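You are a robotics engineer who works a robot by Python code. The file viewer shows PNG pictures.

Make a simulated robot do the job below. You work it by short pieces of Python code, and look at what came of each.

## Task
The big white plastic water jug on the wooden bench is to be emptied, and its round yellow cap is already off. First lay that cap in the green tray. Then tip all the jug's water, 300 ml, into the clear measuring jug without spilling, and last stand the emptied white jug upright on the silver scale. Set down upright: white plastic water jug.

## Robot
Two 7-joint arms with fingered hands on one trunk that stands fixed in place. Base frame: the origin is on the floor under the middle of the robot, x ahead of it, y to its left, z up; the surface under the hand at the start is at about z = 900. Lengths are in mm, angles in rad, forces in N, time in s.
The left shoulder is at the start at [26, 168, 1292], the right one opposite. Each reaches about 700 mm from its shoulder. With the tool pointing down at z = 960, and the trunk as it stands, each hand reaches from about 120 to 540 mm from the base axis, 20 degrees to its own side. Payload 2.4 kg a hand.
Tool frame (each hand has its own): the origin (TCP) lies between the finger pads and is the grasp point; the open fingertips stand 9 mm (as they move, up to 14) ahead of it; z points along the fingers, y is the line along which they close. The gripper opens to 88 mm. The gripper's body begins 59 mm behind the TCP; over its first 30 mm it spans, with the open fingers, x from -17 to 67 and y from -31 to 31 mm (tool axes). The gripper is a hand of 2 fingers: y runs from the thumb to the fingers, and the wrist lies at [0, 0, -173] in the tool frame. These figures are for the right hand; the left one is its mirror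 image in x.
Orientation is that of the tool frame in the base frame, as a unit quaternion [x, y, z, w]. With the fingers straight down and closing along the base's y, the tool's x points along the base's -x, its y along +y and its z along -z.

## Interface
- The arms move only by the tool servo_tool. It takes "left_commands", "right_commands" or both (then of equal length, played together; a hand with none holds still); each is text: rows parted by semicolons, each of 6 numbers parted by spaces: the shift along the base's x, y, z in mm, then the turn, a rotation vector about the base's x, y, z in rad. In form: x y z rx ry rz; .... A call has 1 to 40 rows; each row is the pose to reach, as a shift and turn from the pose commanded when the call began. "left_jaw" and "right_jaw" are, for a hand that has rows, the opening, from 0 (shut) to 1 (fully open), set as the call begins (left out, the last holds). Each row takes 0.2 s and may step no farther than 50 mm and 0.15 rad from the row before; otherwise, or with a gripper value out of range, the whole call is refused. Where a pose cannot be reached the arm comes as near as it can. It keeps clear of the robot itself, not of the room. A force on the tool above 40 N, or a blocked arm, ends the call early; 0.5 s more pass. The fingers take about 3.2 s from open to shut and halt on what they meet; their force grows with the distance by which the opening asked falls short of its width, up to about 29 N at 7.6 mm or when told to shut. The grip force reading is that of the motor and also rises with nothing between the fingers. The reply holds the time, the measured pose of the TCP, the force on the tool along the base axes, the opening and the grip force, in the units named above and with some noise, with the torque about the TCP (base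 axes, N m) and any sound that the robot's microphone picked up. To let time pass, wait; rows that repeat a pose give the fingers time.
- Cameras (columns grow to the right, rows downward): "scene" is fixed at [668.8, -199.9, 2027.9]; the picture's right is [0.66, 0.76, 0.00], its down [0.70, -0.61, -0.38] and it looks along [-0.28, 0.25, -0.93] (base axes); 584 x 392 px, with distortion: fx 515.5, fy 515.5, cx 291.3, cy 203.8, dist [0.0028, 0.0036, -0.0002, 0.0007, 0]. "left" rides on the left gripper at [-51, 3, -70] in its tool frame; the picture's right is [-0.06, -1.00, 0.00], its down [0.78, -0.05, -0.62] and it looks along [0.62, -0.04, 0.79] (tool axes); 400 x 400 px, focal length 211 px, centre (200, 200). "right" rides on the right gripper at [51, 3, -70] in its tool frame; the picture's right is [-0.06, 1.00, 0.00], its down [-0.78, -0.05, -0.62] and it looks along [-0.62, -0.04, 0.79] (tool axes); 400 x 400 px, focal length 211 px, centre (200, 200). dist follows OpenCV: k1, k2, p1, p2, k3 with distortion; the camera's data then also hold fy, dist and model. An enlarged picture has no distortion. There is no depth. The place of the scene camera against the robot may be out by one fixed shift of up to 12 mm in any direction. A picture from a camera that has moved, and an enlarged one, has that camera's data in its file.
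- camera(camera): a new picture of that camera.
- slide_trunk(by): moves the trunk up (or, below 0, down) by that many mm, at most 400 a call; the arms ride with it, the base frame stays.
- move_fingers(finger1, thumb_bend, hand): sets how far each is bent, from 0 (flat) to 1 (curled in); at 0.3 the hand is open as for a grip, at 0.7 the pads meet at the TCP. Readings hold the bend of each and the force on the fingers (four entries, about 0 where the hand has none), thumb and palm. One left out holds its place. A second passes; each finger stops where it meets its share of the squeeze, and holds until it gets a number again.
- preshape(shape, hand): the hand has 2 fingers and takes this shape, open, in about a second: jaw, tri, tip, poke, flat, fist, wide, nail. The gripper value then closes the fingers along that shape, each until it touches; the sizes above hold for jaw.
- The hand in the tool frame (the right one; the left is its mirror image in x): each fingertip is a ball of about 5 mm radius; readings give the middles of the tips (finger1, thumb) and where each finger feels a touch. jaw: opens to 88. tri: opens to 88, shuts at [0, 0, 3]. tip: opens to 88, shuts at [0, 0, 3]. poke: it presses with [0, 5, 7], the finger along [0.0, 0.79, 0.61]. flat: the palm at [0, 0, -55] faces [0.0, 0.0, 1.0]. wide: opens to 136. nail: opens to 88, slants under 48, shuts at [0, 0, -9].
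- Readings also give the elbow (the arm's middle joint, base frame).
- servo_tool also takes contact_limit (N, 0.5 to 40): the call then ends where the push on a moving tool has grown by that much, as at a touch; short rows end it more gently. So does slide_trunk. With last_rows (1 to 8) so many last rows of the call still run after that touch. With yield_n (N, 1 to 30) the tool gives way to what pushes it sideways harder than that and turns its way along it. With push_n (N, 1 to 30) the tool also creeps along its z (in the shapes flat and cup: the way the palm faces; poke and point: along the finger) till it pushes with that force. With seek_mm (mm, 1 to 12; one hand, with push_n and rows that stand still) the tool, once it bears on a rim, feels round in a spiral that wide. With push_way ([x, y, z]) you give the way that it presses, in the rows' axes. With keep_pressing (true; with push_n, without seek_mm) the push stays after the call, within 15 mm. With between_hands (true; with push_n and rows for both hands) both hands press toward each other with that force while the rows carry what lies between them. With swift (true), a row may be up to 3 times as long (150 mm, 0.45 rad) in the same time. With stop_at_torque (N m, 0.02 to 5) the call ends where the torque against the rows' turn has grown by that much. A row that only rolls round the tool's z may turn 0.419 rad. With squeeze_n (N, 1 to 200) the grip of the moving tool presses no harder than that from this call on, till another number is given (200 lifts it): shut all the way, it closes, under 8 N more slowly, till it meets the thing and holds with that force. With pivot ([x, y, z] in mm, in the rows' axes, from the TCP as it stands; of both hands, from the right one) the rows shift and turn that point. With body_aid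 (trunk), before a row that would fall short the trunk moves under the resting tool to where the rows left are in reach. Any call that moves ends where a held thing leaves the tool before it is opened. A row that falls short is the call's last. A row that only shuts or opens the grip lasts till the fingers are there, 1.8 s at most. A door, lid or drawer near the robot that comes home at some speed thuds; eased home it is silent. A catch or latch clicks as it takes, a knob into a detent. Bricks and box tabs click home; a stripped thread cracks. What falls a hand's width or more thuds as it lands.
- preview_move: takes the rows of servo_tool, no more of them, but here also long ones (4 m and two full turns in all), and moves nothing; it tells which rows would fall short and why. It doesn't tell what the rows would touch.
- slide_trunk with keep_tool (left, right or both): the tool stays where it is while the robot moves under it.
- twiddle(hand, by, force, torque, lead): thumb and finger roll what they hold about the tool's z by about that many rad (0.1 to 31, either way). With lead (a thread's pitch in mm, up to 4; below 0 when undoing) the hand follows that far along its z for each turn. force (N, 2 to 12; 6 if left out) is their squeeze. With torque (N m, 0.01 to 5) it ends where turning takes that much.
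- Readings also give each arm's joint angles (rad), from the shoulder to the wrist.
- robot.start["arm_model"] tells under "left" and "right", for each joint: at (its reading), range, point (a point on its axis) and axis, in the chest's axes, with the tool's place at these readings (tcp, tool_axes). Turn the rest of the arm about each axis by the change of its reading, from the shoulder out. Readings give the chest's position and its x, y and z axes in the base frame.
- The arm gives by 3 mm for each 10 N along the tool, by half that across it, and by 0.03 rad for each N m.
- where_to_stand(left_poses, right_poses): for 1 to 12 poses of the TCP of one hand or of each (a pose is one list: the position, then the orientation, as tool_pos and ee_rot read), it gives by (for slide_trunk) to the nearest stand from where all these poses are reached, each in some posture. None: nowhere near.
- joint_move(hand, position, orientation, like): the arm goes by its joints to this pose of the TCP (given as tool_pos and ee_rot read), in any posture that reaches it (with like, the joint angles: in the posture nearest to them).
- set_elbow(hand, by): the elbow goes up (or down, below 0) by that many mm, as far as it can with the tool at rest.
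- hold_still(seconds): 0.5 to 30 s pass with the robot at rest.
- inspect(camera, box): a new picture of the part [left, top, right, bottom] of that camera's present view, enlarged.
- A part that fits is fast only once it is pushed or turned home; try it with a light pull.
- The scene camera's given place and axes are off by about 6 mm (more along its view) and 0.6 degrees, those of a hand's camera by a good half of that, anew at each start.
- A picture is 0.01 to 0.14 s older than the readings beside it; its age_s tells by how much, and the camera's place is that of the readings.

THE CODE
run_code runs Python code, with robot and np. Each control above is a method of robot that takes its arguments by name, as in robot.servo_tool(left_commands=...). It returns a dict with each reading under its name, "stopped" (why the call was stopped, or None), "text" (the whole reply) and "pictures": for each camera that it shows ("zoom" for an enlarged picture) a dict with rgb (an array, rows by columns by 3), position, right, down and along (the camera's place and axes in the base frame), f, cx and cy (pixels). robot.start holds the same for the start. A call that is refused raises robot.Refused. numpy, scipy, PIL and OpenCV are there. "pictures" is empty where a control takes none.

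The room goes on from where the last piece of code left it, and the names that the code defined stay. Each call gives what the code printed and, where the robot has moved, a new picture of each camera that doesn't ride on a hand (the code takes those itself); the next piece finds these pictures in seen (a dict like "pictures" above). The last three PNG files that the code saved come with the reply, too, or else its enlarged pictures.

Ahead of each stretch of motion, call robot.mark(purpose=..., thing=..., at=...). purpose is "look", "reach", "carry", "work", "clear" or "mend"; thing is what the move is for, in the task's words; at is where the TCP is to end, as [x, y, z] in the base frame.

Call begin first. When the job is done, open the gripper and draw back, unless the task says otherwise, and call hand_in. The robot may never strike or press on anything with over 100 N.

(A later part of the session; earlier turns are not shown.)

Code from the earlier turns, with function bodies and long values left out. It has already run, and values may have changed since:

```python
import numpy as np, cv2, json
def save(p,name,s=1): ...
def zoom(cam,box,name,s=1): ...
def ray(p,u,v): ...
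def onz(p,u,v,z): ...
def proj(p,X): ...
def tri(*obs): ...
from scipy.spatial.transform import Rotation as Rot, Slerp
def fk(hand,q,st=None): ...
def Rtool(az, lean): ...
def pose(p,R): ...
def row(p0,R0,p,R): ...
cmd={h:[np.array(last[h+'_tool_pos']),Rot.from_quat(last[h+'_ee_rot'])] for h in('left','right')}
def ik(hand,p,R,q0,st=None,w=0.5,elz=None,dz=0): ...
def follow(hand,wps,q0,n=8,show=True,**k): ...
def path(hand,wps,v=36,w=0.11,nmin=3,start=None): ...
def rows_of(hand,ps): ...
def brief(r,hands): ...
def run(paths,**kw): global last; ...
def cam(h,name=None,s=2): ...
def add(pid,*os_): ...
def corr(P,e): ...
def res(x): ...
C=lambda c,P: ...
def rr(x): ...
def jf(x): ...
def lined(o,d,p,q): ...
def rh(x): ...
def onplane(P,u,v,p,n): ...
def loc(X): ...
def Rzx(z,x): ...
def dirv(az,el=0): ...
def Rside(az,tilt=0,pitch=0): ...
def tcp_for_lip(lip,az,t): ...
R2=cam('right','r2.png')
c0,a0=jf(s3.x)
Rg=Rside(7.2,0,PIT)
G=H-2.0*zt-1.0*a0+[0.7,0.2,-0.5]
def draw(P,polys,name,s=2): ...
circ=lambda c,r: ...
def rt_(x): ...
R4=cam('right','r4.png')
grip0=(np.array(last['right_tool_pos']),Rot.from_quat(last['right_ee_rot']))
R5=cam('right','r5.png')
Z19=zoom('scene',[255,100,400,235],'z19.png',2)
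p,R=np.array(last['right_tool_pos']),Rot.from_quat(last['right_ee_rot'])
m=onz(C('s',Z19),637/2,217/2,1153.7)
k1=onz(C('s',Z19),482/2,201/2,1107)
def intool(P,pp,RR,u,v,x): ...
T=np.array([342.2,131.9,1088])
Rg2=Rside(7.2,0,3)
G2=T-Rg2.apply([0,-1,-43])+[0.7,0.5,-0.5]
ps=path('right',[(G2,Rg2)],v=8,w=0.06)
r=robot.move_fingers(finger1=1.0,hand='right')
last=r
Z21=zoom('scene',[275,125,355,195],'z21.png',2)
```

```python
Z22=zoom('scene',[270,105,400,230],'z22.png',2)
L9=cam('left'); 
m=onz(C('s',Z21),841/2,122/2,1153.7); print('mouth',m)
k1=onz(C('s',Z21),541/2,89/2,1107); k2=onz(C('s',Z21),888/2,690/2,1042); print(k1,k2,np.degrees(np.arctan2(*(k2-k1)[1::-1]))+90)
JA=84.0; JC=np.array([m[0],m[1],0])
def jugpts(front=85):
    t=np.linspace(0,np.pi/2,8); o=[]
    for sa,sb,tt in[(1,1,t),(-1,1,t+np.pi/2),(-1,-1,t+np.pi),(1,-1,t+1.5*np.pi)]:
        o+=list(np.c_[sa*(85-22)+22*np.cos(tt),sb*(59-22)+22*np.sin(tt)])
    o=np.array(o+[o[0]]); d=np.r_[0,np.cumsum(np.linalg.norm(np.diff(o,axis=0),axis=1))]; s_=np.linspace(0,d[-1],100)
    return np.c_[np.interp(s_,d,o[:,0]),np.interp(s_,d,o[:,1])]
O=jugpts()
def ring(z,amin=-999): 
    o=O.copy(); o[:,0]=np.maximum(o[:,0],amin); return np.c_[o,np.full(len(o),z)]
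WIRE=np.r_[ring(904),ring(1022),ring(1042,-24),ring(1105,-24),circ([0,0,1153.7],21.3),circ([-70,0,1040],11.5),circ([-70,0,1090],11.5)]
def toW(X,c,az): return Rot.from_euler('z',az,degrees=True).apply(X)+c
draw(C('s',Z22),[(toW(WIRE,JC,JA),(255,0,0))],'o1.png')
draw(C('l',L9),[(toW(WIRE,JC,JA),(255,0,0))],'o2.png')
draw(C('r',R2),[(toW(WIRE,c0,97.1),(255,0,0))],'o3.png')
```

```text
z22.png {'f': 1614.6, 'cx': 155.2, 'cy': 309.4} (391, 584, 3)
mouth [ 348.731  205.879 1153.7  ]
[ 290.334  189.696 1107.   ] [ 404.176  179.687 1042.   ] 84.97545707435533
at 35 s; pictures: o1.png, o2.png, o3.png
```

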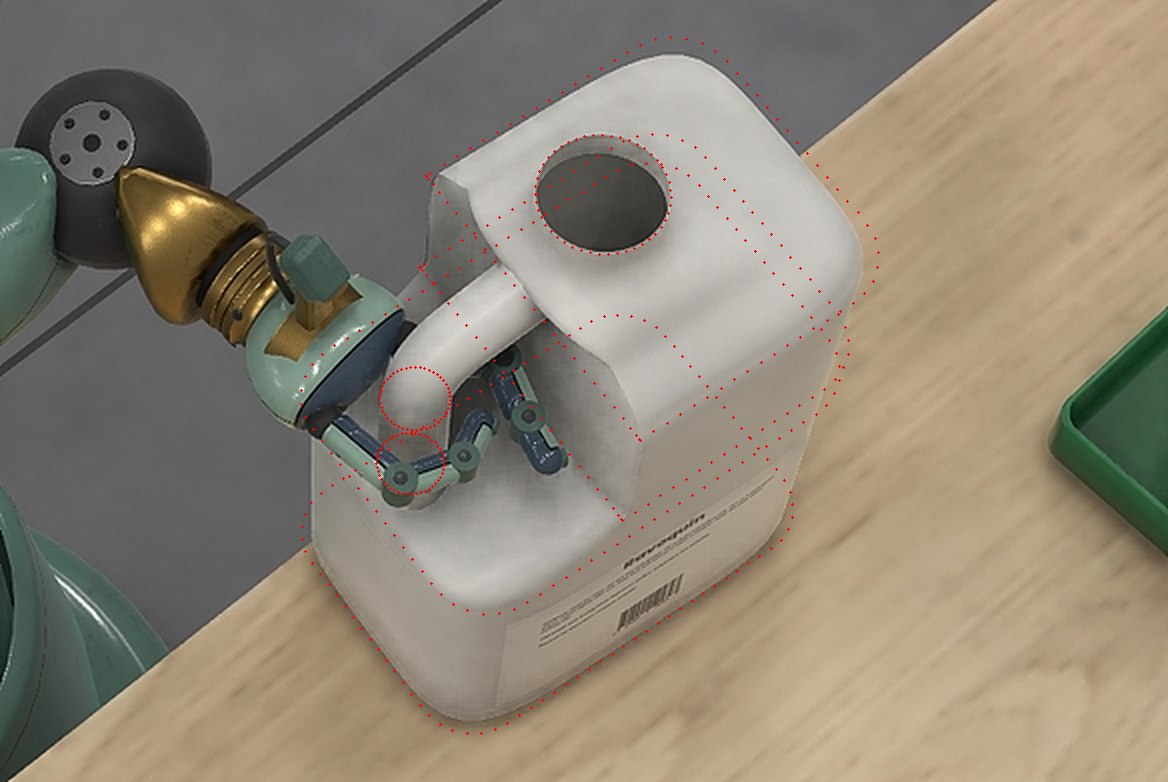

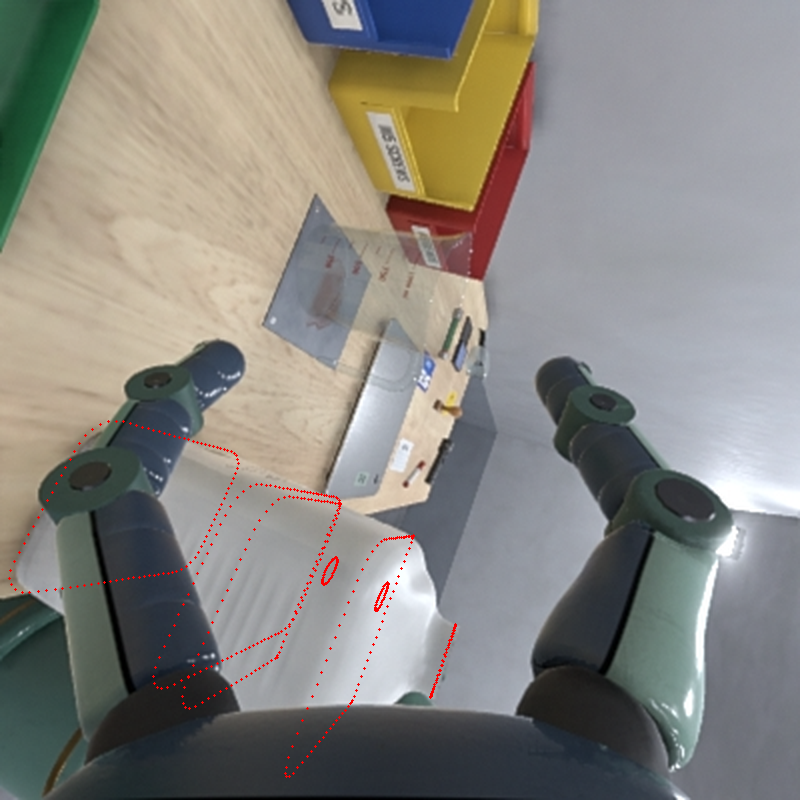

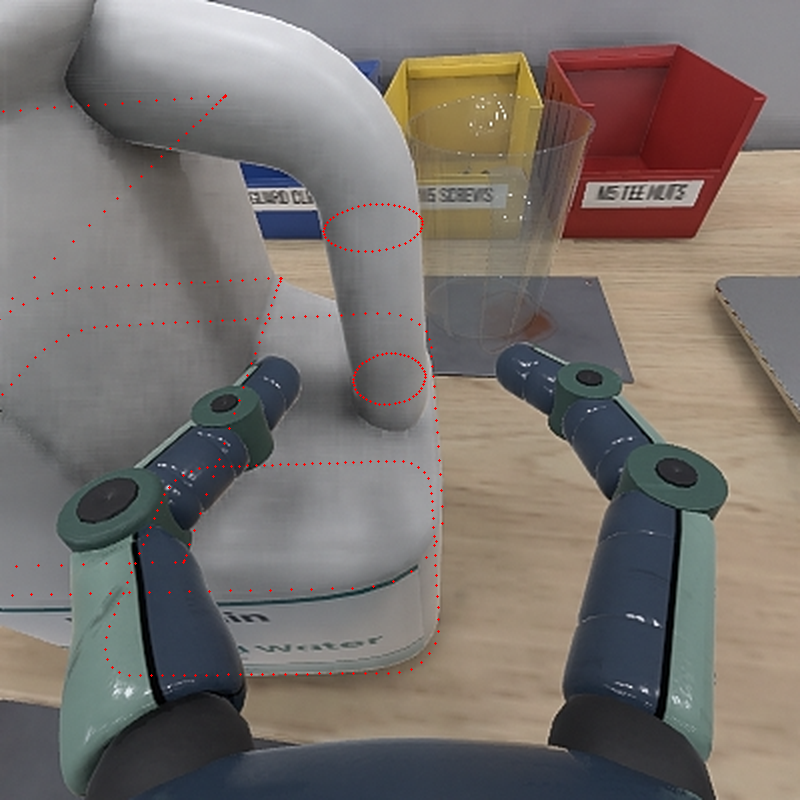

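```python
JA=85.0; ZG=1049.0; MH=1153.7-ZG
def Rj(az,t): return Rot.from_euler('z',az,degrees=True)*Rot.from_euler('x',t,degrees=True)
RP=6
RR_=Rzx(dirv(0,-RP),[0,0,1])
def rpose(P,az,t,a=-32): J=Rj(az,t); return (np.array(P)+J.apply([a,0,0]),J*RR_)
TIP=np.array([0,1,4.])
def Rleft(azl,el,rho): return Rzx(dirv(azl,el),[0,0,-1])*Rot.from_euler('z',-rho,degrees=True)   # rho 0: camera up
def lpose(P,az,t,azl,el,rho,a=88): J=Rj(az,t); RL=Rleft(azl,el,rho); return (np.array(P)+J.apply([a,0,0])-RL.apply(TIP),RL)
def P_lip(lip,az,t): return np.array(lip)-Rj(az,t).apply([0,-21,MH])
MC=np.array([609.7,101.5,0])
def lipxy(back,az,z): return MC-back*dirv(az-90)+[0,0,z]
P0=JC+[0,0,ZG]
keys=[(P0,85,0,-65,-10,20),(P0+[0,0,30],85,0,-65,-10,20),(np.array([430,150,1100]),80,50,-65,-10,78),
 (P_lip(lipxy(25,76,1125),76,70),76,70,-63,-10,103),(P_lip(lipxy(22,74,1103),74,90),74,90,-62,-10,130),(P_lip(lipxy(20,73,1080),73,120),73,120,-58,-10,165),(P_lip(lipxy(20,72,1075),72,165),72,165,-52,-8,205),
 (P_lip(lipxy(22,74,1110),74,90),74,90,-62,-10,130),(np.array([410,80,1120]),72,30,-65,-10,60),(np.array([430,-80,1115]),66,0,-68,-10,25),(np.array([495,-222,1074]),60,0,-68,-10,25)]
print(Rleft(-65,0,90).apply([-1,0,0]))
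T=toW([-70,0,1086],JC,JA)
wr=[cmd['right'],(T+22*dirv(50),Rside(50,0,RP))]+[rpose(*k[:3]) for k in keys]
wl=[cmd['left']]+[lpose(*k) for k in keys]
o=follow('right',wr,last['right_joint angles']); o=follow('left',wl,last['left_joint angles'])
print(robot.preview_move(right_commands=rows_of('right',wr[1:]),left_commands=rows_of('left',wl))['text'])
```

```text
[0.906 0.423 0.   ]
[ 356.771  152.999 1086.   ] e0.0 [ 0.73  0.33 -1.41  1.93 -0.48 -0.65  2.8 ] el [ 201. -228. 1094.] wr [ 242.   20. 1105.]
[ 345.942  174.001 1049.   ] e0.0 [ 0.9   0.31 -1.51  1.54 -0.4   0.23  2.85] el [ 232. -224. 1125.] wr [ 327.    1. 1068.]
[ 345.942  174.001 1079.   ] e0.0 [ 1.    0.34 -1.55  1.63 -0.37  0.16  2.92] el [ 245. -231. 1146.] wr [ 327.    1. 1098.]
[ 424.443  118.486 1100.   ] e0.0 [ 1.47  0.32 -2.09  1.4   0.87  0.61  3.  ] el [ 286. -230. 1247.] wr [ 404.  -55. 1112.]
[ 475.269  102.038 1108.924] e29.9 [ 1.71  0.13 -2.55  1.37  1.57  0.92  3.  ] el [ 297. -187. 1300.] wr [ 413.  -65. 1113.]
[ 479.088  105.663 1124.   ] e52.0 [ 1.5   0.37 -2.05  1.54  1.57  0.48  3.  ] el [ 285. -242. 1257.] wr [ 386.  -49. 1133.]
[ 504.548  100.186 1150.537] e0.0 [ 0.93  0.19 -0.86  1.08  2.3  -0.76  2.16] el [ 249. -198. 1141.] wr [ 465.  -70. 1142.]
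[ 574.31    79.352 1181.568] e0.0 [ 1.19  0.02 -0.85  0.49  2.52 -0.96  2.72] el [ 282. -151. 1202.] wr [ 521.  -87. 1165.]
[ 479.088  105.663 1131.   ] e0.0 [ 0.85  0.21 -0.84  1.2   2.15 -0.75  1.74] el [ 235. -204. 1124.] wr [ 445.  -66. 1131.]
[ 400.111   49.566 1120.   ] e0.0 [ 0.59  0.54 -0.81  1.81  1.79 -0.56  1.12] el [ 172. -290. 1100.] wr [ 351. -118. 1136.]
[ 416.984 -109.233 1115.   ] e0.0 [ 0.31  0.77 -0.36  1.79  2.07 -0.79  0.36] el [ 107. -349. 1109.] wr [ 343. -268. 1134.]
[ 479.    -249.713 1074.   ] e0.0 [ 0.51  0.72 -0.24  1.07  2.23 -1.21 -0.01] el [ 147. -341. 1123.] wr [ 389. -400. 1093.]
[ 353.909  296.664 1050.031] e0.0 [-0.06  1.06 -0.11  1.41 -0.58  1.19 -3.  ] el [  42.  403. 1156.] wr [ 277.  449. 1080.]
[ 353.909  296.664 1080.031] e0.0 [-0.12  1.13 -0.04  1.5  -0.53  1.16 -2.95] el [  37.  413. 1173.] wr [ 277.  449. 1110.]
[ 443.5    239.991 1101.658] e0.0 [ 0.51  1.02 -0.55  1.37 -0.62  1.03 -1.78] el [ 119.  392. 1167.] wr [ 367.  392. 1132.]
[ 502.788  221.935 1110.578] e0.0 [ 0.79  0.87 -0.73  1.13 -0.67  1.03 -1.32] el [ 172.  363. 1170.] wr [ 421.  372. 1141.]
[ 510.945  224.677 1125.449] e0.0 [ 0.87  0.89 -0.82  1.12 -0.61  1.01 -0.84] el [ 177.  367. 1183.] wr [ 427.  373. 1155.]
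[ 538.388  218.757 1151.486] e0.0 [ 1.02  0.88 -0.97  1.09 -0.57  0.91 -0.18] el [ 193.  363. 1202.] wr [ 444.  361. 1181.]
[ 609.631  197.205 1181.706] e0.0 [ 1.26  0.63 -1.11  0.69 -0.51  0.89  0.49] el [ 251.  308. 1227.] wr [ 500.  330. 1206.]
[ 510.945  224.677 1132.449] e0.0 [ 0.88  0.9  -0.82  1.14 -0.62  1.   -0.82] el [ 177.  369. 1186.] wr [ 427.  373. 1162.]
[ 435.139  166.916 1121.547] e0.0 [ 0.47  0.99 -0.54  1.66 -0.8   0.79 -1.88] el [ 117.  387. 1158.] wr [ 359.  319. 1152.]
[ 463.504    3.637 1116.111] e0.0 [ 0.72  0.6  -0.82  1.63 -1.28  0.59 -2.12] el [ 191.  304. 1124.] wr [ 395.  159. 1146.]
[ 536.712 -142.545 1075.111] e0.0 [ 0.93 -0.07 -0.79  0.73 -1.23  0.64 -2.57] el [ 250.  131. 1143.] wr [ 468.   13. 1105.]
right hand would fall short: row 5, 6, 7, 8, 9, 10 (row 5: joint 3, 7 at its end (1 is at the shoulder); short by 33.0 mm and 0.209 rad; another posture of the arm reaches the last pose; with body_aid the robot looks for a place from which the rows are in reach)
left fingertips at the last pose, as now bent (base frame): [[566.0, -130.0, 1058.0], [506.0, -159.0, 1088.0]]
right fingertips at the last pose, as now bent (base frame): [[453.0, -265.0, 1077.0], [463.0, -237.0, 1074.0]]
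at 35 s; pictures: scene
```

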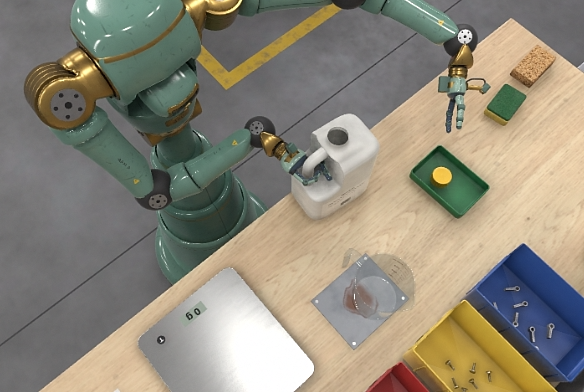

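```python
def segd(X,p,q):
    p,q=np.array(p,float),np.array(q,float); t=np.clip((X-p)@(q-p)/((q-p)@(q-p)),0,1); return np.linalg.norm(X-p-t[:,None]*(q-p),axis=1)
def jugdist(X):
    tube=np.min([segd(X,[-70,0,1020],[-70,0,1097]),segd(X,[-70,0,1097],[-60,0,1114]),segd(X,[-60,0,1114],[-20,0,1124])],0)-11.6
    def box(lo,hi): return np.linalg.norm(np.maximum(np.maximum(np.array(lo)-X,X-np.array(hi)),0),axis=1)
    up=box([-26,-58,900],[83,58,1150]); fl=np.maximum(box([-83,-58,900],[0,58,1100]),(X[:,2]-(1042+(X[:,0]+24)*0.3))*0.95)
    return np.c_[tube,up,fl]
def handpts(t):
    o=[]
    for ch in ([(23,-62,8.5),(25+.33*t,-32,8),(14+.72*t,-9.5,6.5),(t,3,5)],[(-23,-62,9),(-26-.37*t,-34,9),(-11-.72*t,-12,7),(-t,3,5)]):
        ch=np.array(ch)
        for a,b in zip(ch[:-1],ch[1:]): o+=[np.r_[0,a*(1-s_)+b*s_] for s_ in np.linspace(0,1,5)]
    o+=[[0,y,-72,17] for y in(-14,0,14)]+[[x,0,-72,13] for x in (25,40,54)]
    return np.array(o)
def clear(p,R,t):
    h=handpts(t); X=Rot.from_euler('z',-JA,degrees=True).apply(p+R.apply(h[:,:3])-JC); return (jugdist(X)-h[:,3:]).min(0)
def orb(az,pit,zt,z,yt=0):  # tube at zt along the level heading of the tool, TCP at height z
    Tt=toW([-70,0,z],JC,JA); return (Tt-zt*dirv(az)-yt*dirv(az-90),Rside(az,0,pit))
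w1=[orb(22,12,-18,1082,-2),orb(58,30,2,1070,0)]
p1=path('right',w1,v=7,w=0.085)
pre=rpose(P0+[0,0,1],JA,0,a=-40)
p2=path('right',[orb(82,24,-4,1060),pre],v=6,w=0.07,start=list(p1[-1]))
print(len(p1),len(p2),clear(*cmd['right'],19.5))
print(np.array([clear(p,R,19.5) for p,R in p1]).T.round())
print(np.array([clear(p,R,min(44,19.5+2.75*(i+2))) for i,(p,R) in enumerate(p2)]).T.round())
wr=[cmd['right']]+p1[2::3]+[p1[-1]]+p2[1::2]+[p2[-1]]+[rpose(*k[:3]) for k in keys]
o=follow('right',wr,last['right_joint angles'],n=4)
print(robot.preview_move(right_commands=rows_of('right',wr[1:]))['text'])
```

```text
15 14 [ 0.946  5.321 38.429]
[[ 2.  5.  7.  6.  5.  5.  5.  4.  4.  4.  3.  2.  2.  3.  3.]
 [ 6.  7.  8. 11. 13. 15. 16. 17. 18. 20. 22. 25. 27. 29. 30.]
 [39. 39. 40. 39. 39. 38. 36. 35. 34. 33. 33. 32. 31. 31. 31.]]
[[ 8. 11. 14. 16. 19. 22. 23. 25. 24. 24. 20. 16. 14. 13.]
 [27. 27. 27. 27. 28. 28. 29. 30. 27. 22. 16. 11.  7.  6.]
 [30. 29. 28. 27. 25. 24. 23. 21. 19. 16. 12.  9.  7.  6.]]
[ 373.443  139.225 1084.111] e0.0 [ 0.49  0.01 -1.3   1.78 -0.87 -1.25  2.78] el [ 153. -142. 1054.] wr [ 202.   99. 1104.]
[ 357.372  141.012 1081.172] e0.0 [ 0.53  0.11 -1.3   1.94 -0.58 -1.18  2.63] el [ 163. -172. 1059.] wr [ 201.   68. 1122.]
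[ 348.039  140.167 1077.358] e0.0 [ 0.63  0.23 -1.32  2.04 -0.25 -1.09  2.49] el [ 186. -203. 1077.] wr [ 216.   39. 1138.]
[ 342.375  137.159 1072.672] e0.0 [ 0.79  0.33 -1.35  2.06  0.13 -0.96  2.35] el [ 213. -230. 1107.] wr [ 241.   16. 1151.]
[ 341.57  134.45 1070.  ] e0.0 [ 0.88  0.38 -1.38  2.04  0.33 -0.87  2.27] el [ 227. -241. 1126.] wr [ 258.    6. 1157.]
[ 341.57  134.45 1070.  ] e0.0 [ 0.88  0.38 -1.38  2.04  0.33 -0.87  2.27] el [ 227. -241. 1126.] wr [ 258.    6. 1157.]
[ 341.683  134.526 1069.111] e0.0 [ 0.9   0.39 -1.4   2.02  0.37 -0.81  2.23] el [ 229. -246. 1131.] wr [ 264.    2. 1154.]
[ 342.08   135.468 1066.427] e0.0 [ 0.97  0.43 -1.46  1.97  0.51 -0.62  2.12] el [ 236. -255. 1146.] wr [ 280.   -8. 1147.]
[ 342.629  137.543 1063.151] e0.0 [ 1.1   0.45 -1.59  1.89  0.7  -0.4   1.98] el [ 250. -259. 1171.] wr [ 299.  -14. 1139.]
[ 343.262  140.53  1059.583] e0.0 [ 1.28  0.42 -1.82  1.8   0.88 -0.13  1.9 ] el [ 270. -252. 1208.] wr [ 317.  -18. 1128.]
[ 344.046  148.806 1055.593] e0.0 [ 1.22  0.39 -1.82  1.72  0.85  0.05  1.87] el [ 265. -246. 1192.] wr [ 321.  -18. 1102.]
[ 344.908  161.092 1051.544] e0.0 [ 1.17  0.34 -1.84  1.61  0.82  0.23  1.86] el [ 263. -232. 1178.] wr [ 325.  -10. 1078.]
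[ 345.244  166.032 1050.   ] e0.0 [ 1.15  0.32 -1.84  1.57  0.81  0.29  1.86] el [ 262. -226. 1173.] wr [ 326.   -7. 1069.]
[ 345.244  166.032 1050.   ] e0.0 [ 1.15  0.32 -1.84  1.57  0.81  0.29  1.86] el [ 262. -226. 1173.] wr [ 326.   -7. 1069.]
[ 345.942  174.001 1049.   ] e0.0 [ 1.14  0.29 -1.84  1.54  0.81  0.29  1.86] el [ 263. -218. 1171.] wr [ 327.    1. 1068.]
[ 345.942  174.001 1079.   ] e0.0 [ 1.19  0.32 -1.79  1.63  0.84  0.21  1.87] el [ 267. -227. 1183.] wr [ 327.    1. 1098.]
[ 424.443  118.486 1100.   ] e0.0 [ 1.52  0.29 -2.18  1.4   0.99  0.66  2.94] el [ 289. -223. 1259.] wr [ 404.  -55. 1112.]
[ 475.269  102.038 1108.924] e29.9 [ 1.71  0.13 -2.55  1.37  1.57  0.92  3.  ] el [ 297. -187. 1300.] wr [ 413.  -65. 1113.]
[ 479.088  105.663 1124.   ] e52.0 [ 1.5   0.37 -2.05  1.54  1.57  0.48  3.  ] el [ 285. -242. 1257.] wr [ 386.  -49. 1133.]
[ 504.548  100.186 1150.537] e0.0 [ 0.95  0.21 -0.91  1.08  2.36 -0.74  2.13] el [ 251. -201. 1145.] wr [ 465.  -70. 1142.]
[ 574.31    79.352 1181.568] e0.0 [ 1.2   0.03 -0.9   0.49  2.58 -0.95  2.7 ] el [ 282. -153. 1204.] wr [ 521.  -87. 1165.]
[ 479.088  105.663 1131.   ] e0.0 [ 0.86  0.23 -0.88  1.2   2.2  -0.73  1.72] el [ 237. -207. 1127.] wr [ 445.  -66. 1131.]
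[ 400.111   49.566 1120.   ] e0.0 [ 0.62  0.56 -0.85  1.81  1.83 -0.53  1.11] el [ 175. -294. 1105.] wr [ 351. -118. 1136.]
[ 416.984 -109.233 1115.   ] e0.0 [ 0.32  0.79 -0.38  1.79  2.09 -0.77  0.35] el [ 107. -352. 1111.] wr [ 343. -268. 1134.]
[ 479.    -249.713 1074.   ] e0.0 [ 0.52  0.73 -0.26  1.07  2.25 -1.2  -0.01] el [ 146. -343. 1125.] wr [ 389. -400. 1093.]
every row is in reach
right fingertips at the last pose, as now bent (base frame): [[453.0, -265.0, 1077.0], [463.0, -237.0, 1074.0]]
at 35 s; pictures: scene
```

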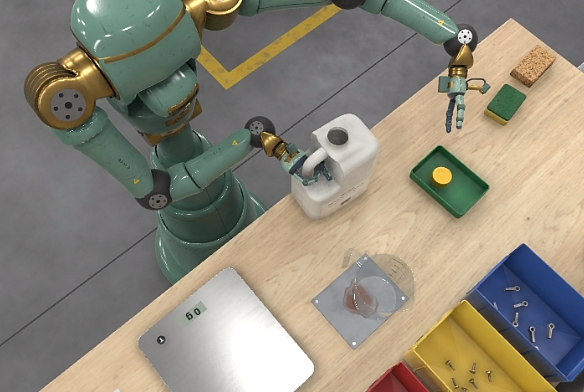

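```python
robot.mark(purpose='mend',thing='white plastic water jug',at=[346,174,1049])
r=robot.move_fingers(finger1=0.55,hand='right'); last=r; brief(r,['right'])
r=robot.preshape(shape='poke',hand='left'); last=r; brief(r,['left'])
L10=cam('left','l10.png'); Z23=zoom('scene',[420,60,510,140],'z23.png',2)
```

```text
t 36.4 stopped None chest [10.3, 2.1, 1293.0]
right {'tool_pos': [383.6, 136.5, 1086.2], 'ee_rot': [0.725, 0.045, 0.686, -0.044], 'contact_force': [0.5, 0.1, -0.2], 'mean force': [0.07, 0.05, 0.26], 'torque': [0.02, -0.02, 0.02], 'gripper_width': 26.3, 'grasp_force': 0.1, 'shape': 'fingers', 'bend': [0.56, 0.58], 'finger forces': [0.0, 0.0, 0.0, 0.1, 0.0, 0.1], 'fingertips': [[-0.5, 21.2, 3.9], [-0.3, -19.9, 2.8]], 'joint angles': [0.489, -0.045, -1.295, 1.681, -0.988, -1.29, 2.857], 'elbow': [153.0, -128.6, 1058.7]}
t 38.0 stopped None chest [10.3, 2.1, 1293.0]
left {'tool_pos': [479.0, 410.1, 1128.2], 'ee_rot': [-0.325, 0.779, -0.495, 0.206], 'contact_force': [0.4, 0.7, 0.3], 'torque': [0.0, 0.01, 0.03], 'gripper_width': 0.0, 'grasp_force': 0.0, 'shape': 'poke', 'bend': [0.78, 0.9], 'finger forces': [0.1, 0.0, 0.0, 0.1, 0.0, 0.0], 'fingertips': [[0.0, 8.5, -18.0], [0.3, 0.4, 2.1]], 'joint angles': [1.194, 1.199, -1.314, 0.871, -0.433, 1.089, -1.555], 'elbow': [140.6, 409.2, 1251.7]}
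z23.png {'f': 2524.9, 'cx': -557.5, 'cy': 703.4} (391, 584, 3)
at 38 s; pictures: scene, l10.png, z23.png
```

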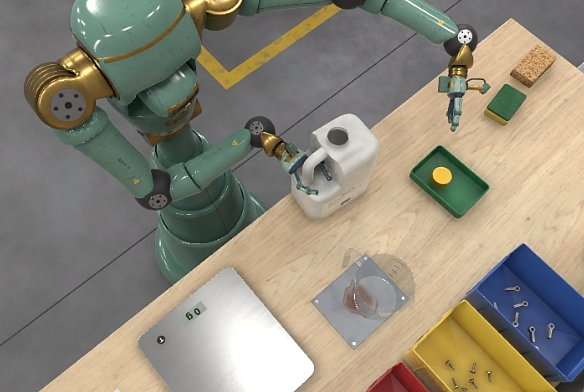

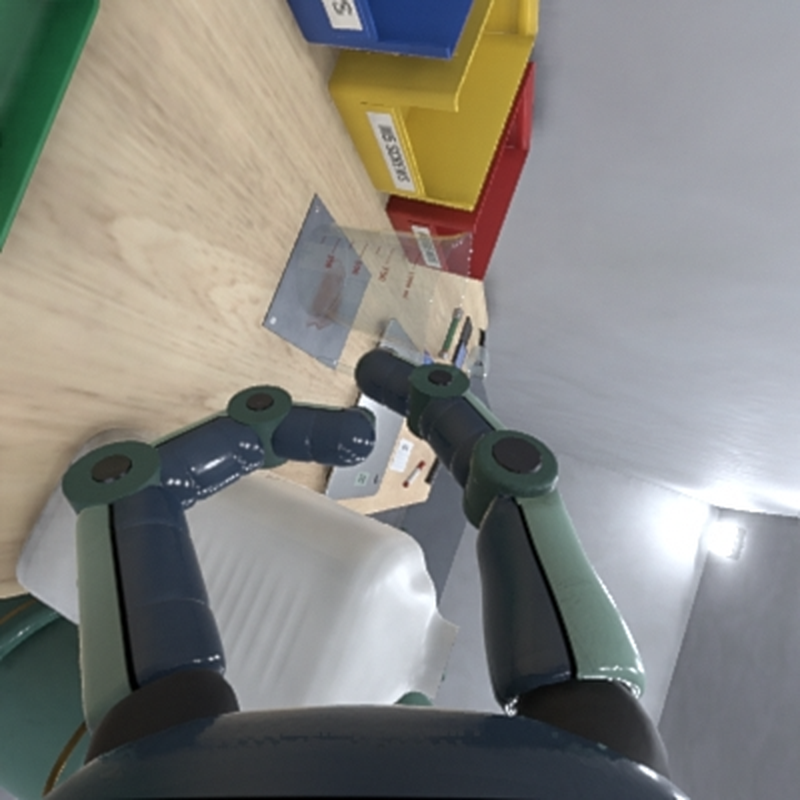

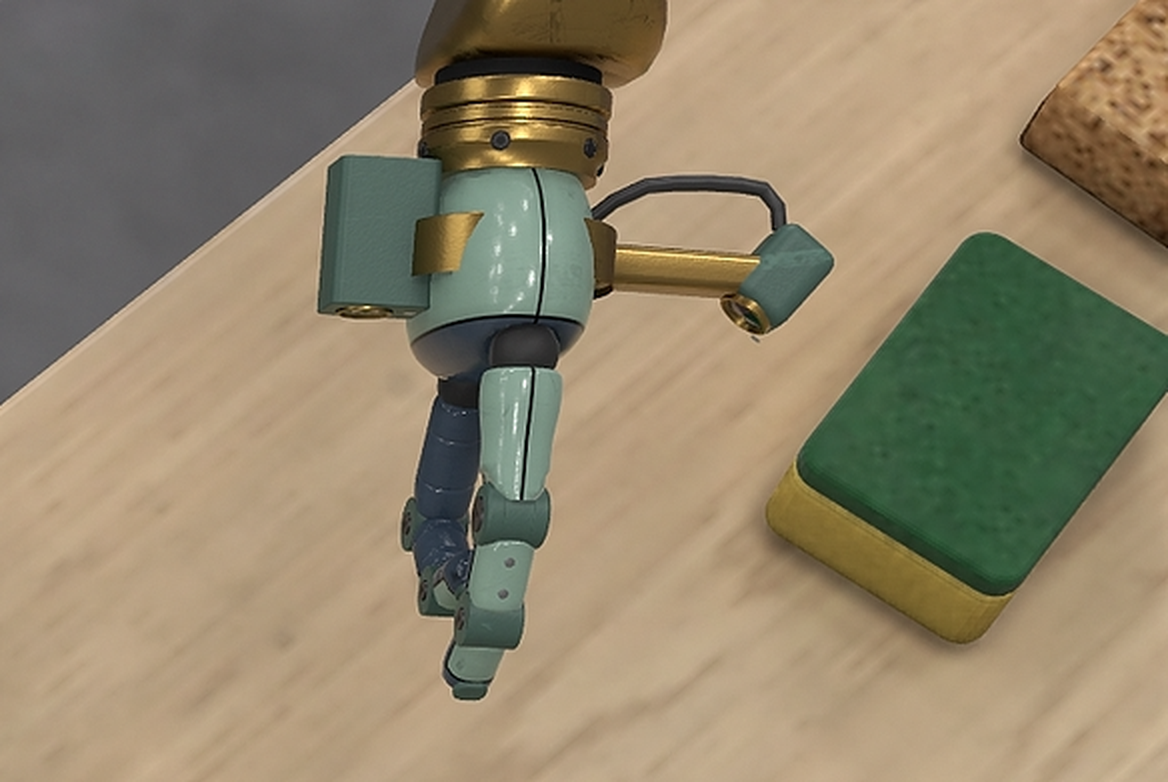

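```python
TIP=np.array([0,0.7,2.5])
lp=lpose(P0,JA,0,-69,-10,40,a=88+12)
pl=path('left',[lp],v=14,w=0.09)
p1=path('right',w1,v=7,w=0.085)
print(len(pl),len(p1)); o=follow('left',[cmd['left'],lp],last['left_joint angles'])
r=run({'right':p1,'left':pl},right_jaw=0.38,squeeze_n=200)
R8=cam('right','r8.png'); L11=cam('left','l11.png'); Z24=zoom('scene',[260,90,420,235],'z24.png',2)
```

```text
16 15
[ 356.091  307.532 1049.877] e0.0 [ 0.58  1.31 -1.12  1.28 -0.06  1.22 -3.  ] el [  85.  424. 1219.] wr [ 291.  464. 1080.]
t 41.9 stopped None chest [9.0, 1.9, 1293.4]
right {'tool_pos': [341.6, 134.2, 1071.9], 'ee_rot': [0.757, 0.418, 0.439, -0.243], 'contact_force': [0.0, -0.2, -0.7], 'torque': [-0.04, -0.01, 0.01], 'gripper_width': 31.8, 'grasp_force': 0.1, 'shape': 'jaw', 'bend': [0.55, 0.56], 'finger forces': [0.1, 0.0, 0.0, 0.0, 0.0, 0.0], 'fingertips': [[0.6, 21.7, 4.1], [-0.6, -21.8, 3.5]], 'joint angles': [0.812, 0.36, -1.304, 2.04, 0.349, -0.899, 2.173], 'elbow': [218.1, -237.8, 1112.0]}
left {'tool_pos': [355.1, 308.3, 1048.5], 'ee_rot': [0.189, 0.742, -0.524, 0.373], 'contact_force': [-0.6, 0.8, -0.6], 'torque': [-0.04, 0.02, 0.02], 'gripper_width': 0.0, 'grasp_force': 0.0, 'shape': 'poke', 'bend': [0.8, 0.34], 'finger forces': [0.1, 0.1, 0.0, 0.1, 0.1, 0.0], 'fingertips': [[0.0, 8.3, -22.0], [0.5, 0.5, 3.3]], 'joint angles': [0.583, 1.311, -1.127, 1.272, -0.054, 1.23, -3.009], 'elbow': [85.2, 420.6, 1220.3]}
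["left joints allow a turn about the tool's z of: [0.0, -6.109]", "right joints allow a turn about the tool's z of: [1.571, -6.283]"]
z24.png {'f': 1392.1, 'cx': 160.6, 'cy': 307.1} (391, 584, 3)
at 42 s; pictures: scene, r8.png, l11.png, z24.png
```

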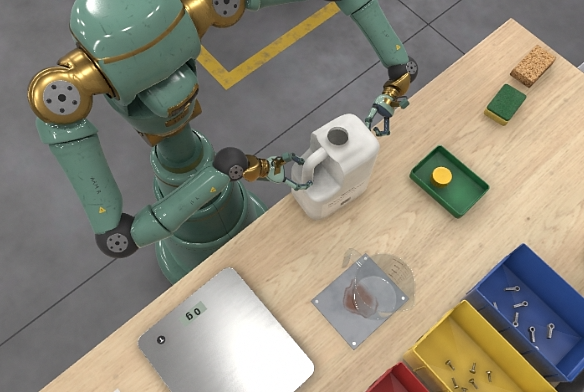

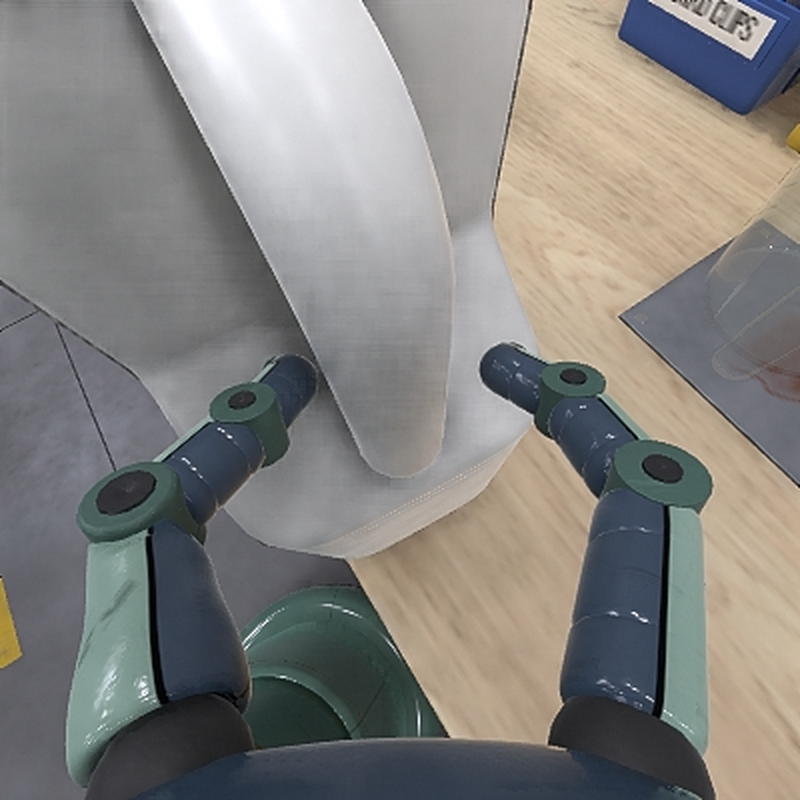

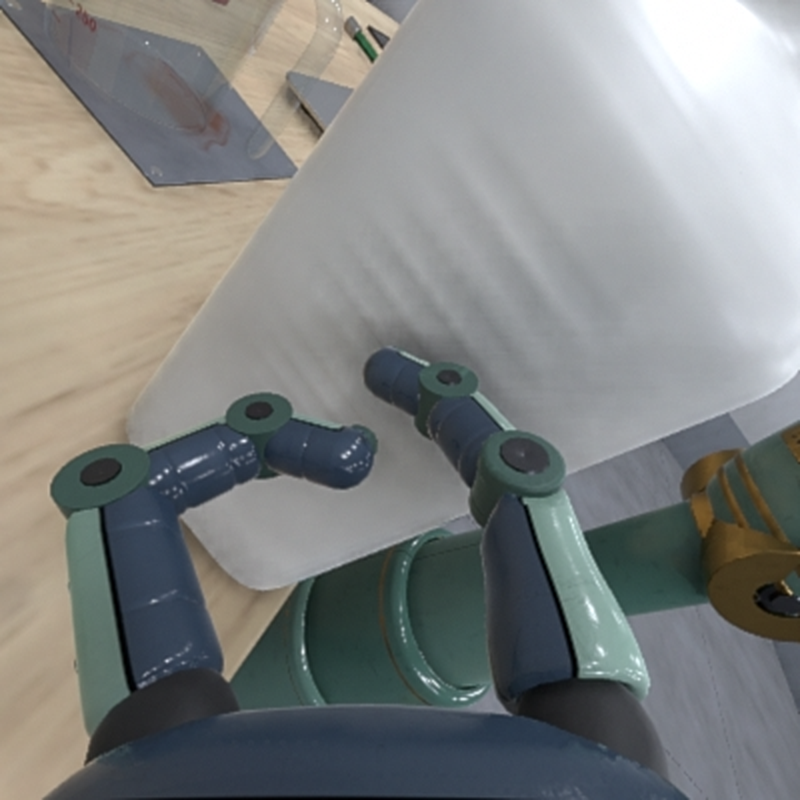

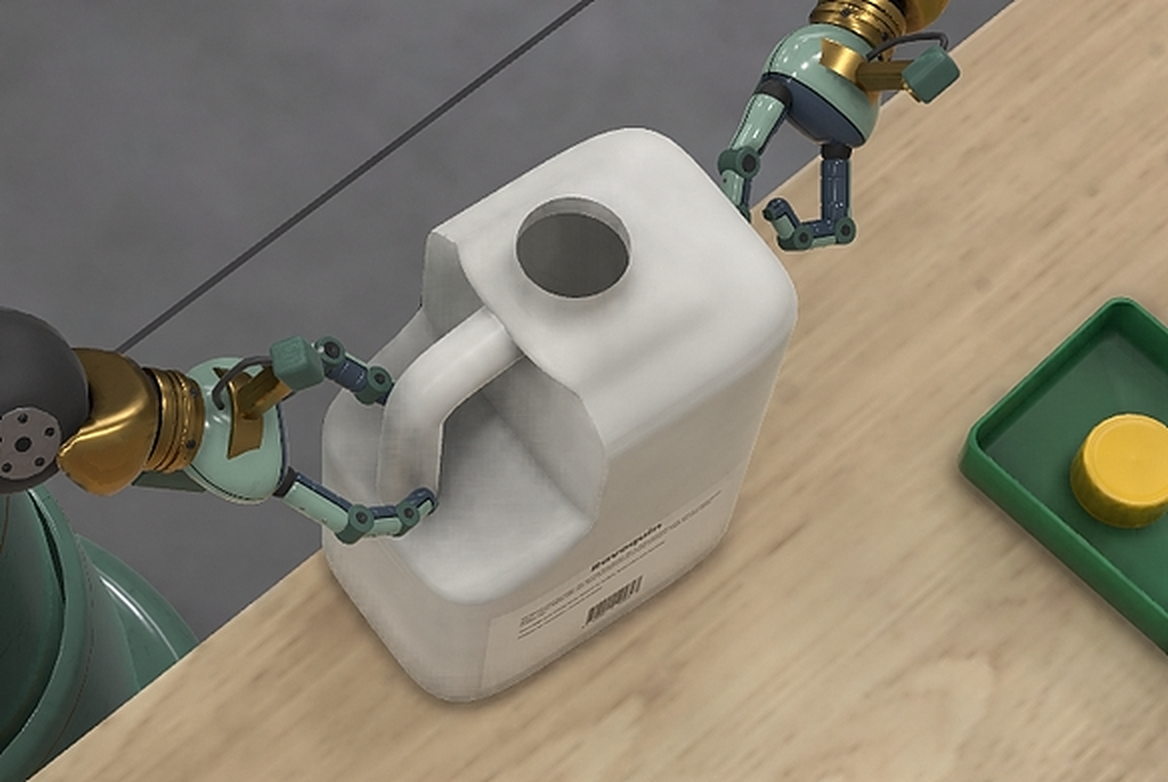

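```python
def locJ(X): return Rot.from_euler('z',-JA,degrees=True).apply(np.array(X)-JC)
A_,e1=tri((C('r',R8),492/2,217/2),(C('s',Z24),590/2,515/2)); B_,e2=tri((C('r',R8),138/2,375/2),(C('s',Z24),423/2,305/2))
print(locJ(A_),e1,locJ(B_),e2, 'mouth',locJ(onz(C('s',Z24),574/2,248/2,1153.7)))
print('mid crease',[locJ(onz(C('s',Z24),u/2,v/2,1042)) for u,v in[(545,470),(510,425)]],[locJ(onz(C('r',R8),u/2,v/2,1042)) for u,v in[(200,352),(270,325),(460,235)]])
print('floor edge',[locJ(onplane(C('s',Z24),u/2,v/2,toW([0,-56,0],JC,JA),dirv(JA+90))) for u,v in[(590,515),(560,555),(520,590)]])
print('floor edge R',[locJ(onplane(C('r',R8),u/2,v/2,toW([0,-55,0],JC,JA),dirv(JA+90))) for u,v in[(492,217),(510,285),(535,345)]])
p2=path('right',[orb(84,27,-5,1061),pre],v=6,w=0.07)
print(np.array([clear(p,R,min(44,21.7+2.75*(i+1))) for i,(p,R) in enumerate(p2)]).T.round())
print(robot.preview_move(right_commands=rows_of('right',p2+[rpose(*k[:3]) for k in keys]))['text'])
```

```text
[ -24.354  -55.939 1047.464] [1.1, 1.1] [ -18.971   59.495 1042.243] [0.0, 0.0] mouth [   0.14    -0.193 1153.7  ]
mid crease [array([ -23.783,  -27.923, 1042.   ]), array([ -23.029,   -4.078, 1042.   ])] [array([ -20.718,   41.179, 1042.   ]), array([ -22.639,   19.576, 1042.   ]), array([ -22.477,  -46.926, 1042.   ])]
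floor edge [array([ -23.946,  -56.   , 1049.43 ]), array([ -36.443,  -56.   , 1027.082]), array([ -55.614,  -56.   , 1017.921])]
floor edge R [array([ -26.8  ,  -55.   , 1048.969]), array([ -41.921,  -55.   , 1032.937]), array([ -60.553,  -55.   , 1021.758])]
[[ 8. 11. 13. 16. 19. 21. 23. 24. 24. 24. 22. 18. 15. 13. 13.]
 [28. 27. 27. 27. 28. 28. 29. 30. 29. 25. 20. 15. 10.  7.  6.]
 [30. 29. 28. 27. 26. 25. 24. 23. 21. 18. 15. 12.  9.  7.  6.]]
every row is in reach
right fingertips at the last pose, as now bent (base frame): [[500.0, -257.0, 1074.0], [461.0, -236.0, 1074.0]]
at 42 s; pictures: scene
```

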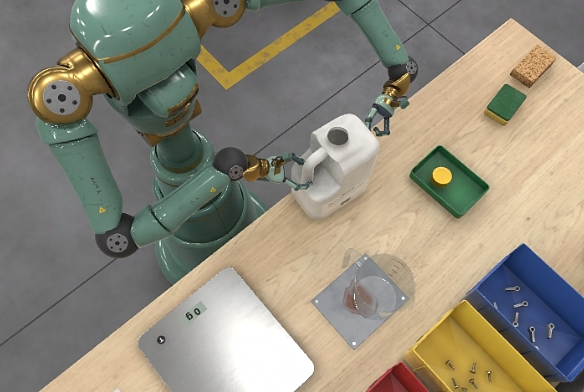

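```python
ZG=1051.0; MH=1153.7-ZG; P0=JC+[0,0,ZG]
pre=rpose(P0,JA,0,a=-39)
p2=path('right',[orb(84,27,-5,1061),pre],v=6,w=0.07)
robot.mark(purpose='reach',thing='white plastic water jug',at=[346,175,1051])
r=run({'right':p2},right_jaw=0.88)
print(locJ(last['right_tool_pos']),locJ(last['left_tool_pos']))
keys[0]=(P0,85,0,-69,-10,40)
print(robot.preview_move(right_commands=rows_of('right',[rpose(*k[:3]) for k in keys]))['text'])
R9=cam('right','r9.png')
```

```text
t 45.4 stopped None chest [9.5, 2.0, 1293.1]
right {'tool_pos': [344.7, 168.4, 1052.1], 'ee_rot': [0.549, 0.5, 0.495, -0.451], 'contact_force': [-0.5, -0.4, -0.5], 'torque': [-0.02, 0.0, 0.02], 'gripper_width': 77.1, 'grasp_force': 0.0, 'shape': 'jaw', 'bend': [0.35, 0.35], 'finger forces': [0.1, 0.0, 0.0, 0.0, 0.2, 0.0], 'fingertips': [[-0.2, 44.0, 4.4], [0.1, -43.9, 2.8]], 'joint angles': [1.299, 0.264, -2.033, 1.574, 1.21, 0.414, 1.592], 'elbow': [277.6, -214.5, 1199.8]}
["right joints allow a turn about the tool's z of: [1.396, -6.283]"]
[ -37.688    0.749 1052.1  ] [ 102.703    2.391 1048.6  ]
right hand would fall short: row 4, 5, 6, 7, 8, 9 (row 4: joint 3, 7 at its end (1 is at the shoulder); short by 32.0 mm and 0.209 rad; another posture of the arm reaches the last pose; with body_aid the robot looks for a place from which the rows are in reach)
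right fingertips at the last pose, as now bent (base frame): [[519.0, -268.0, 1074.0], [442.0, -225.0, 1074.0]]
at 45 s; pictures: scene, r9.png
```

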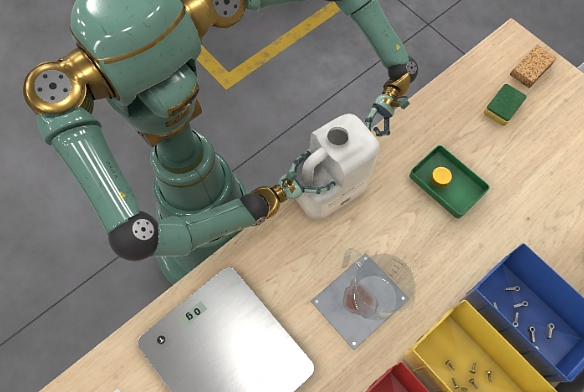

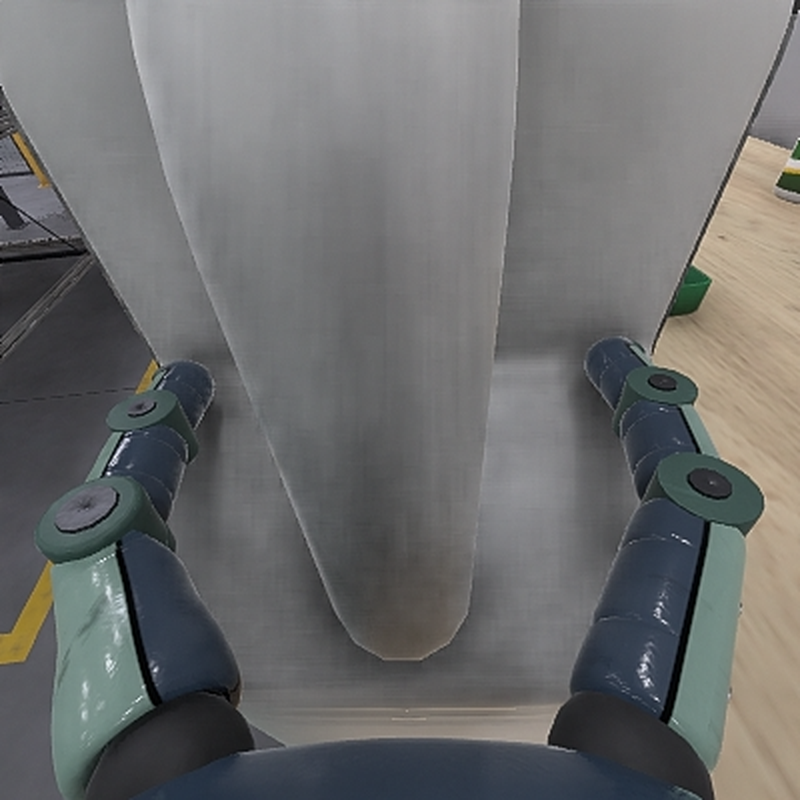

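```python
def sim(az1,elz,dx=0):
    k1=(P0+[dx,0,14],az1,0)
    o=follow('right',[cmd['right'],rpose(P0,JA,0),rpose(*k1)],last['right_joint angles']); q=o[-1]
    z0=fk('right',q)[2][3][2]
    for z in np.linspace(z0,elz,25): q,e=ik('right',*rpose(*k1),q,elz=z,w=0.1)
    print('after elbow',q,fk('right',q)[2][3],e)
    ks=[k1,(np.array([420,165,1095]),70,45)]+[k[:3] for k in keys[3:]]
    follow('right',[rpose(*k) for k in ks],q,n=12)
sim(66,1075)
```

```text
[ 345.942  174.001 1051.   ] e0.0 [ 1.3   0.24 -2.04  1.54  1.2   0.42  1.61] el [ 278. -206. 1202.] wr [ 327.    1. 1070.]
[ 335.715  176.646 1065.   ] e0.0 [ 1.23  0.25 -1.99  1.8   2.27  0.61  0.51] el [ 272. -210. 1187.] wr [ 262.   18. 1084.]
after elbow [ 0.722  0.315 -1.401  1.803  2.862  0.284 -0.545] [ 199.249 -224.852 1092.693] 0.08817465404466021
[ 409.055  134.93  1095.   ] e0.0 [ 0.99  0.41 -1.44  1.59  2.86 -0.13  0.51] el [ 240. -250. 1150.] wr [ 358.  -32. 1108.]
[ 475.269  102.038 1108.924] e0.0 [ 1.09  0.33 -1.36  1.15  2.86 -0.63  0.99] el [ 259. -229. 1169.] wr [ 446.  -70. 1116.]
[ 479.088  105.663 1124.   ] e0.0 [ 1.08  0.33 -1.33  1.17  2.86 -0.59  1.34] el [ 259. -229. 1169.] wr [ 445.  -66. 1124.]
[ 504.548  100.186 1150.537] e0.0 [ 1.11  0.29 -1.26  1.07  2.86 -0.64  1.88] el [ 265. -218. 1176.] wr [ 465.  -70. 1142.]
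[ 574.31    79.352 1181.568] e0.0 [ 1.25  0.05 -1.15  0.46  2.86 -0.94  2.63] el [ 284. -155. 1212.] wr [ 521.  -87. 1165.]
[ 479.088  105.663 1131.   ] e0.0 [ 0.96  0.29 -1.08  1.2   2.47 -0.65  1.59] el [ 247. -220. 1146.] wr [ 445.  -66. 1131.]
[ 400.111   49.566 1120.   ] e0.0 [ 0.75  0.64 -1.05  1.81  2.04 -0.39  0.99] el [ 189. -310. 1131.] wr [ 351. -118. 1136.]
[ 416.984 -109.233 1115.   ] e0.0 [ 0.39  0.89 -0.54  1.78  2.26 -0.67  0.24] el [ 113. -368. 1133.] wr [ 343. -268. 1134.]
[ 479.    -249.713 1074.   ] e0.0 [ 0.55  0.8  -0.42  1.06  2.39 -1.14 -0.07] el [ 146. -353. 1137.] wr [ 389. -400. 1093.]
at 45 s; pictures: none, as the robot has not moved
```

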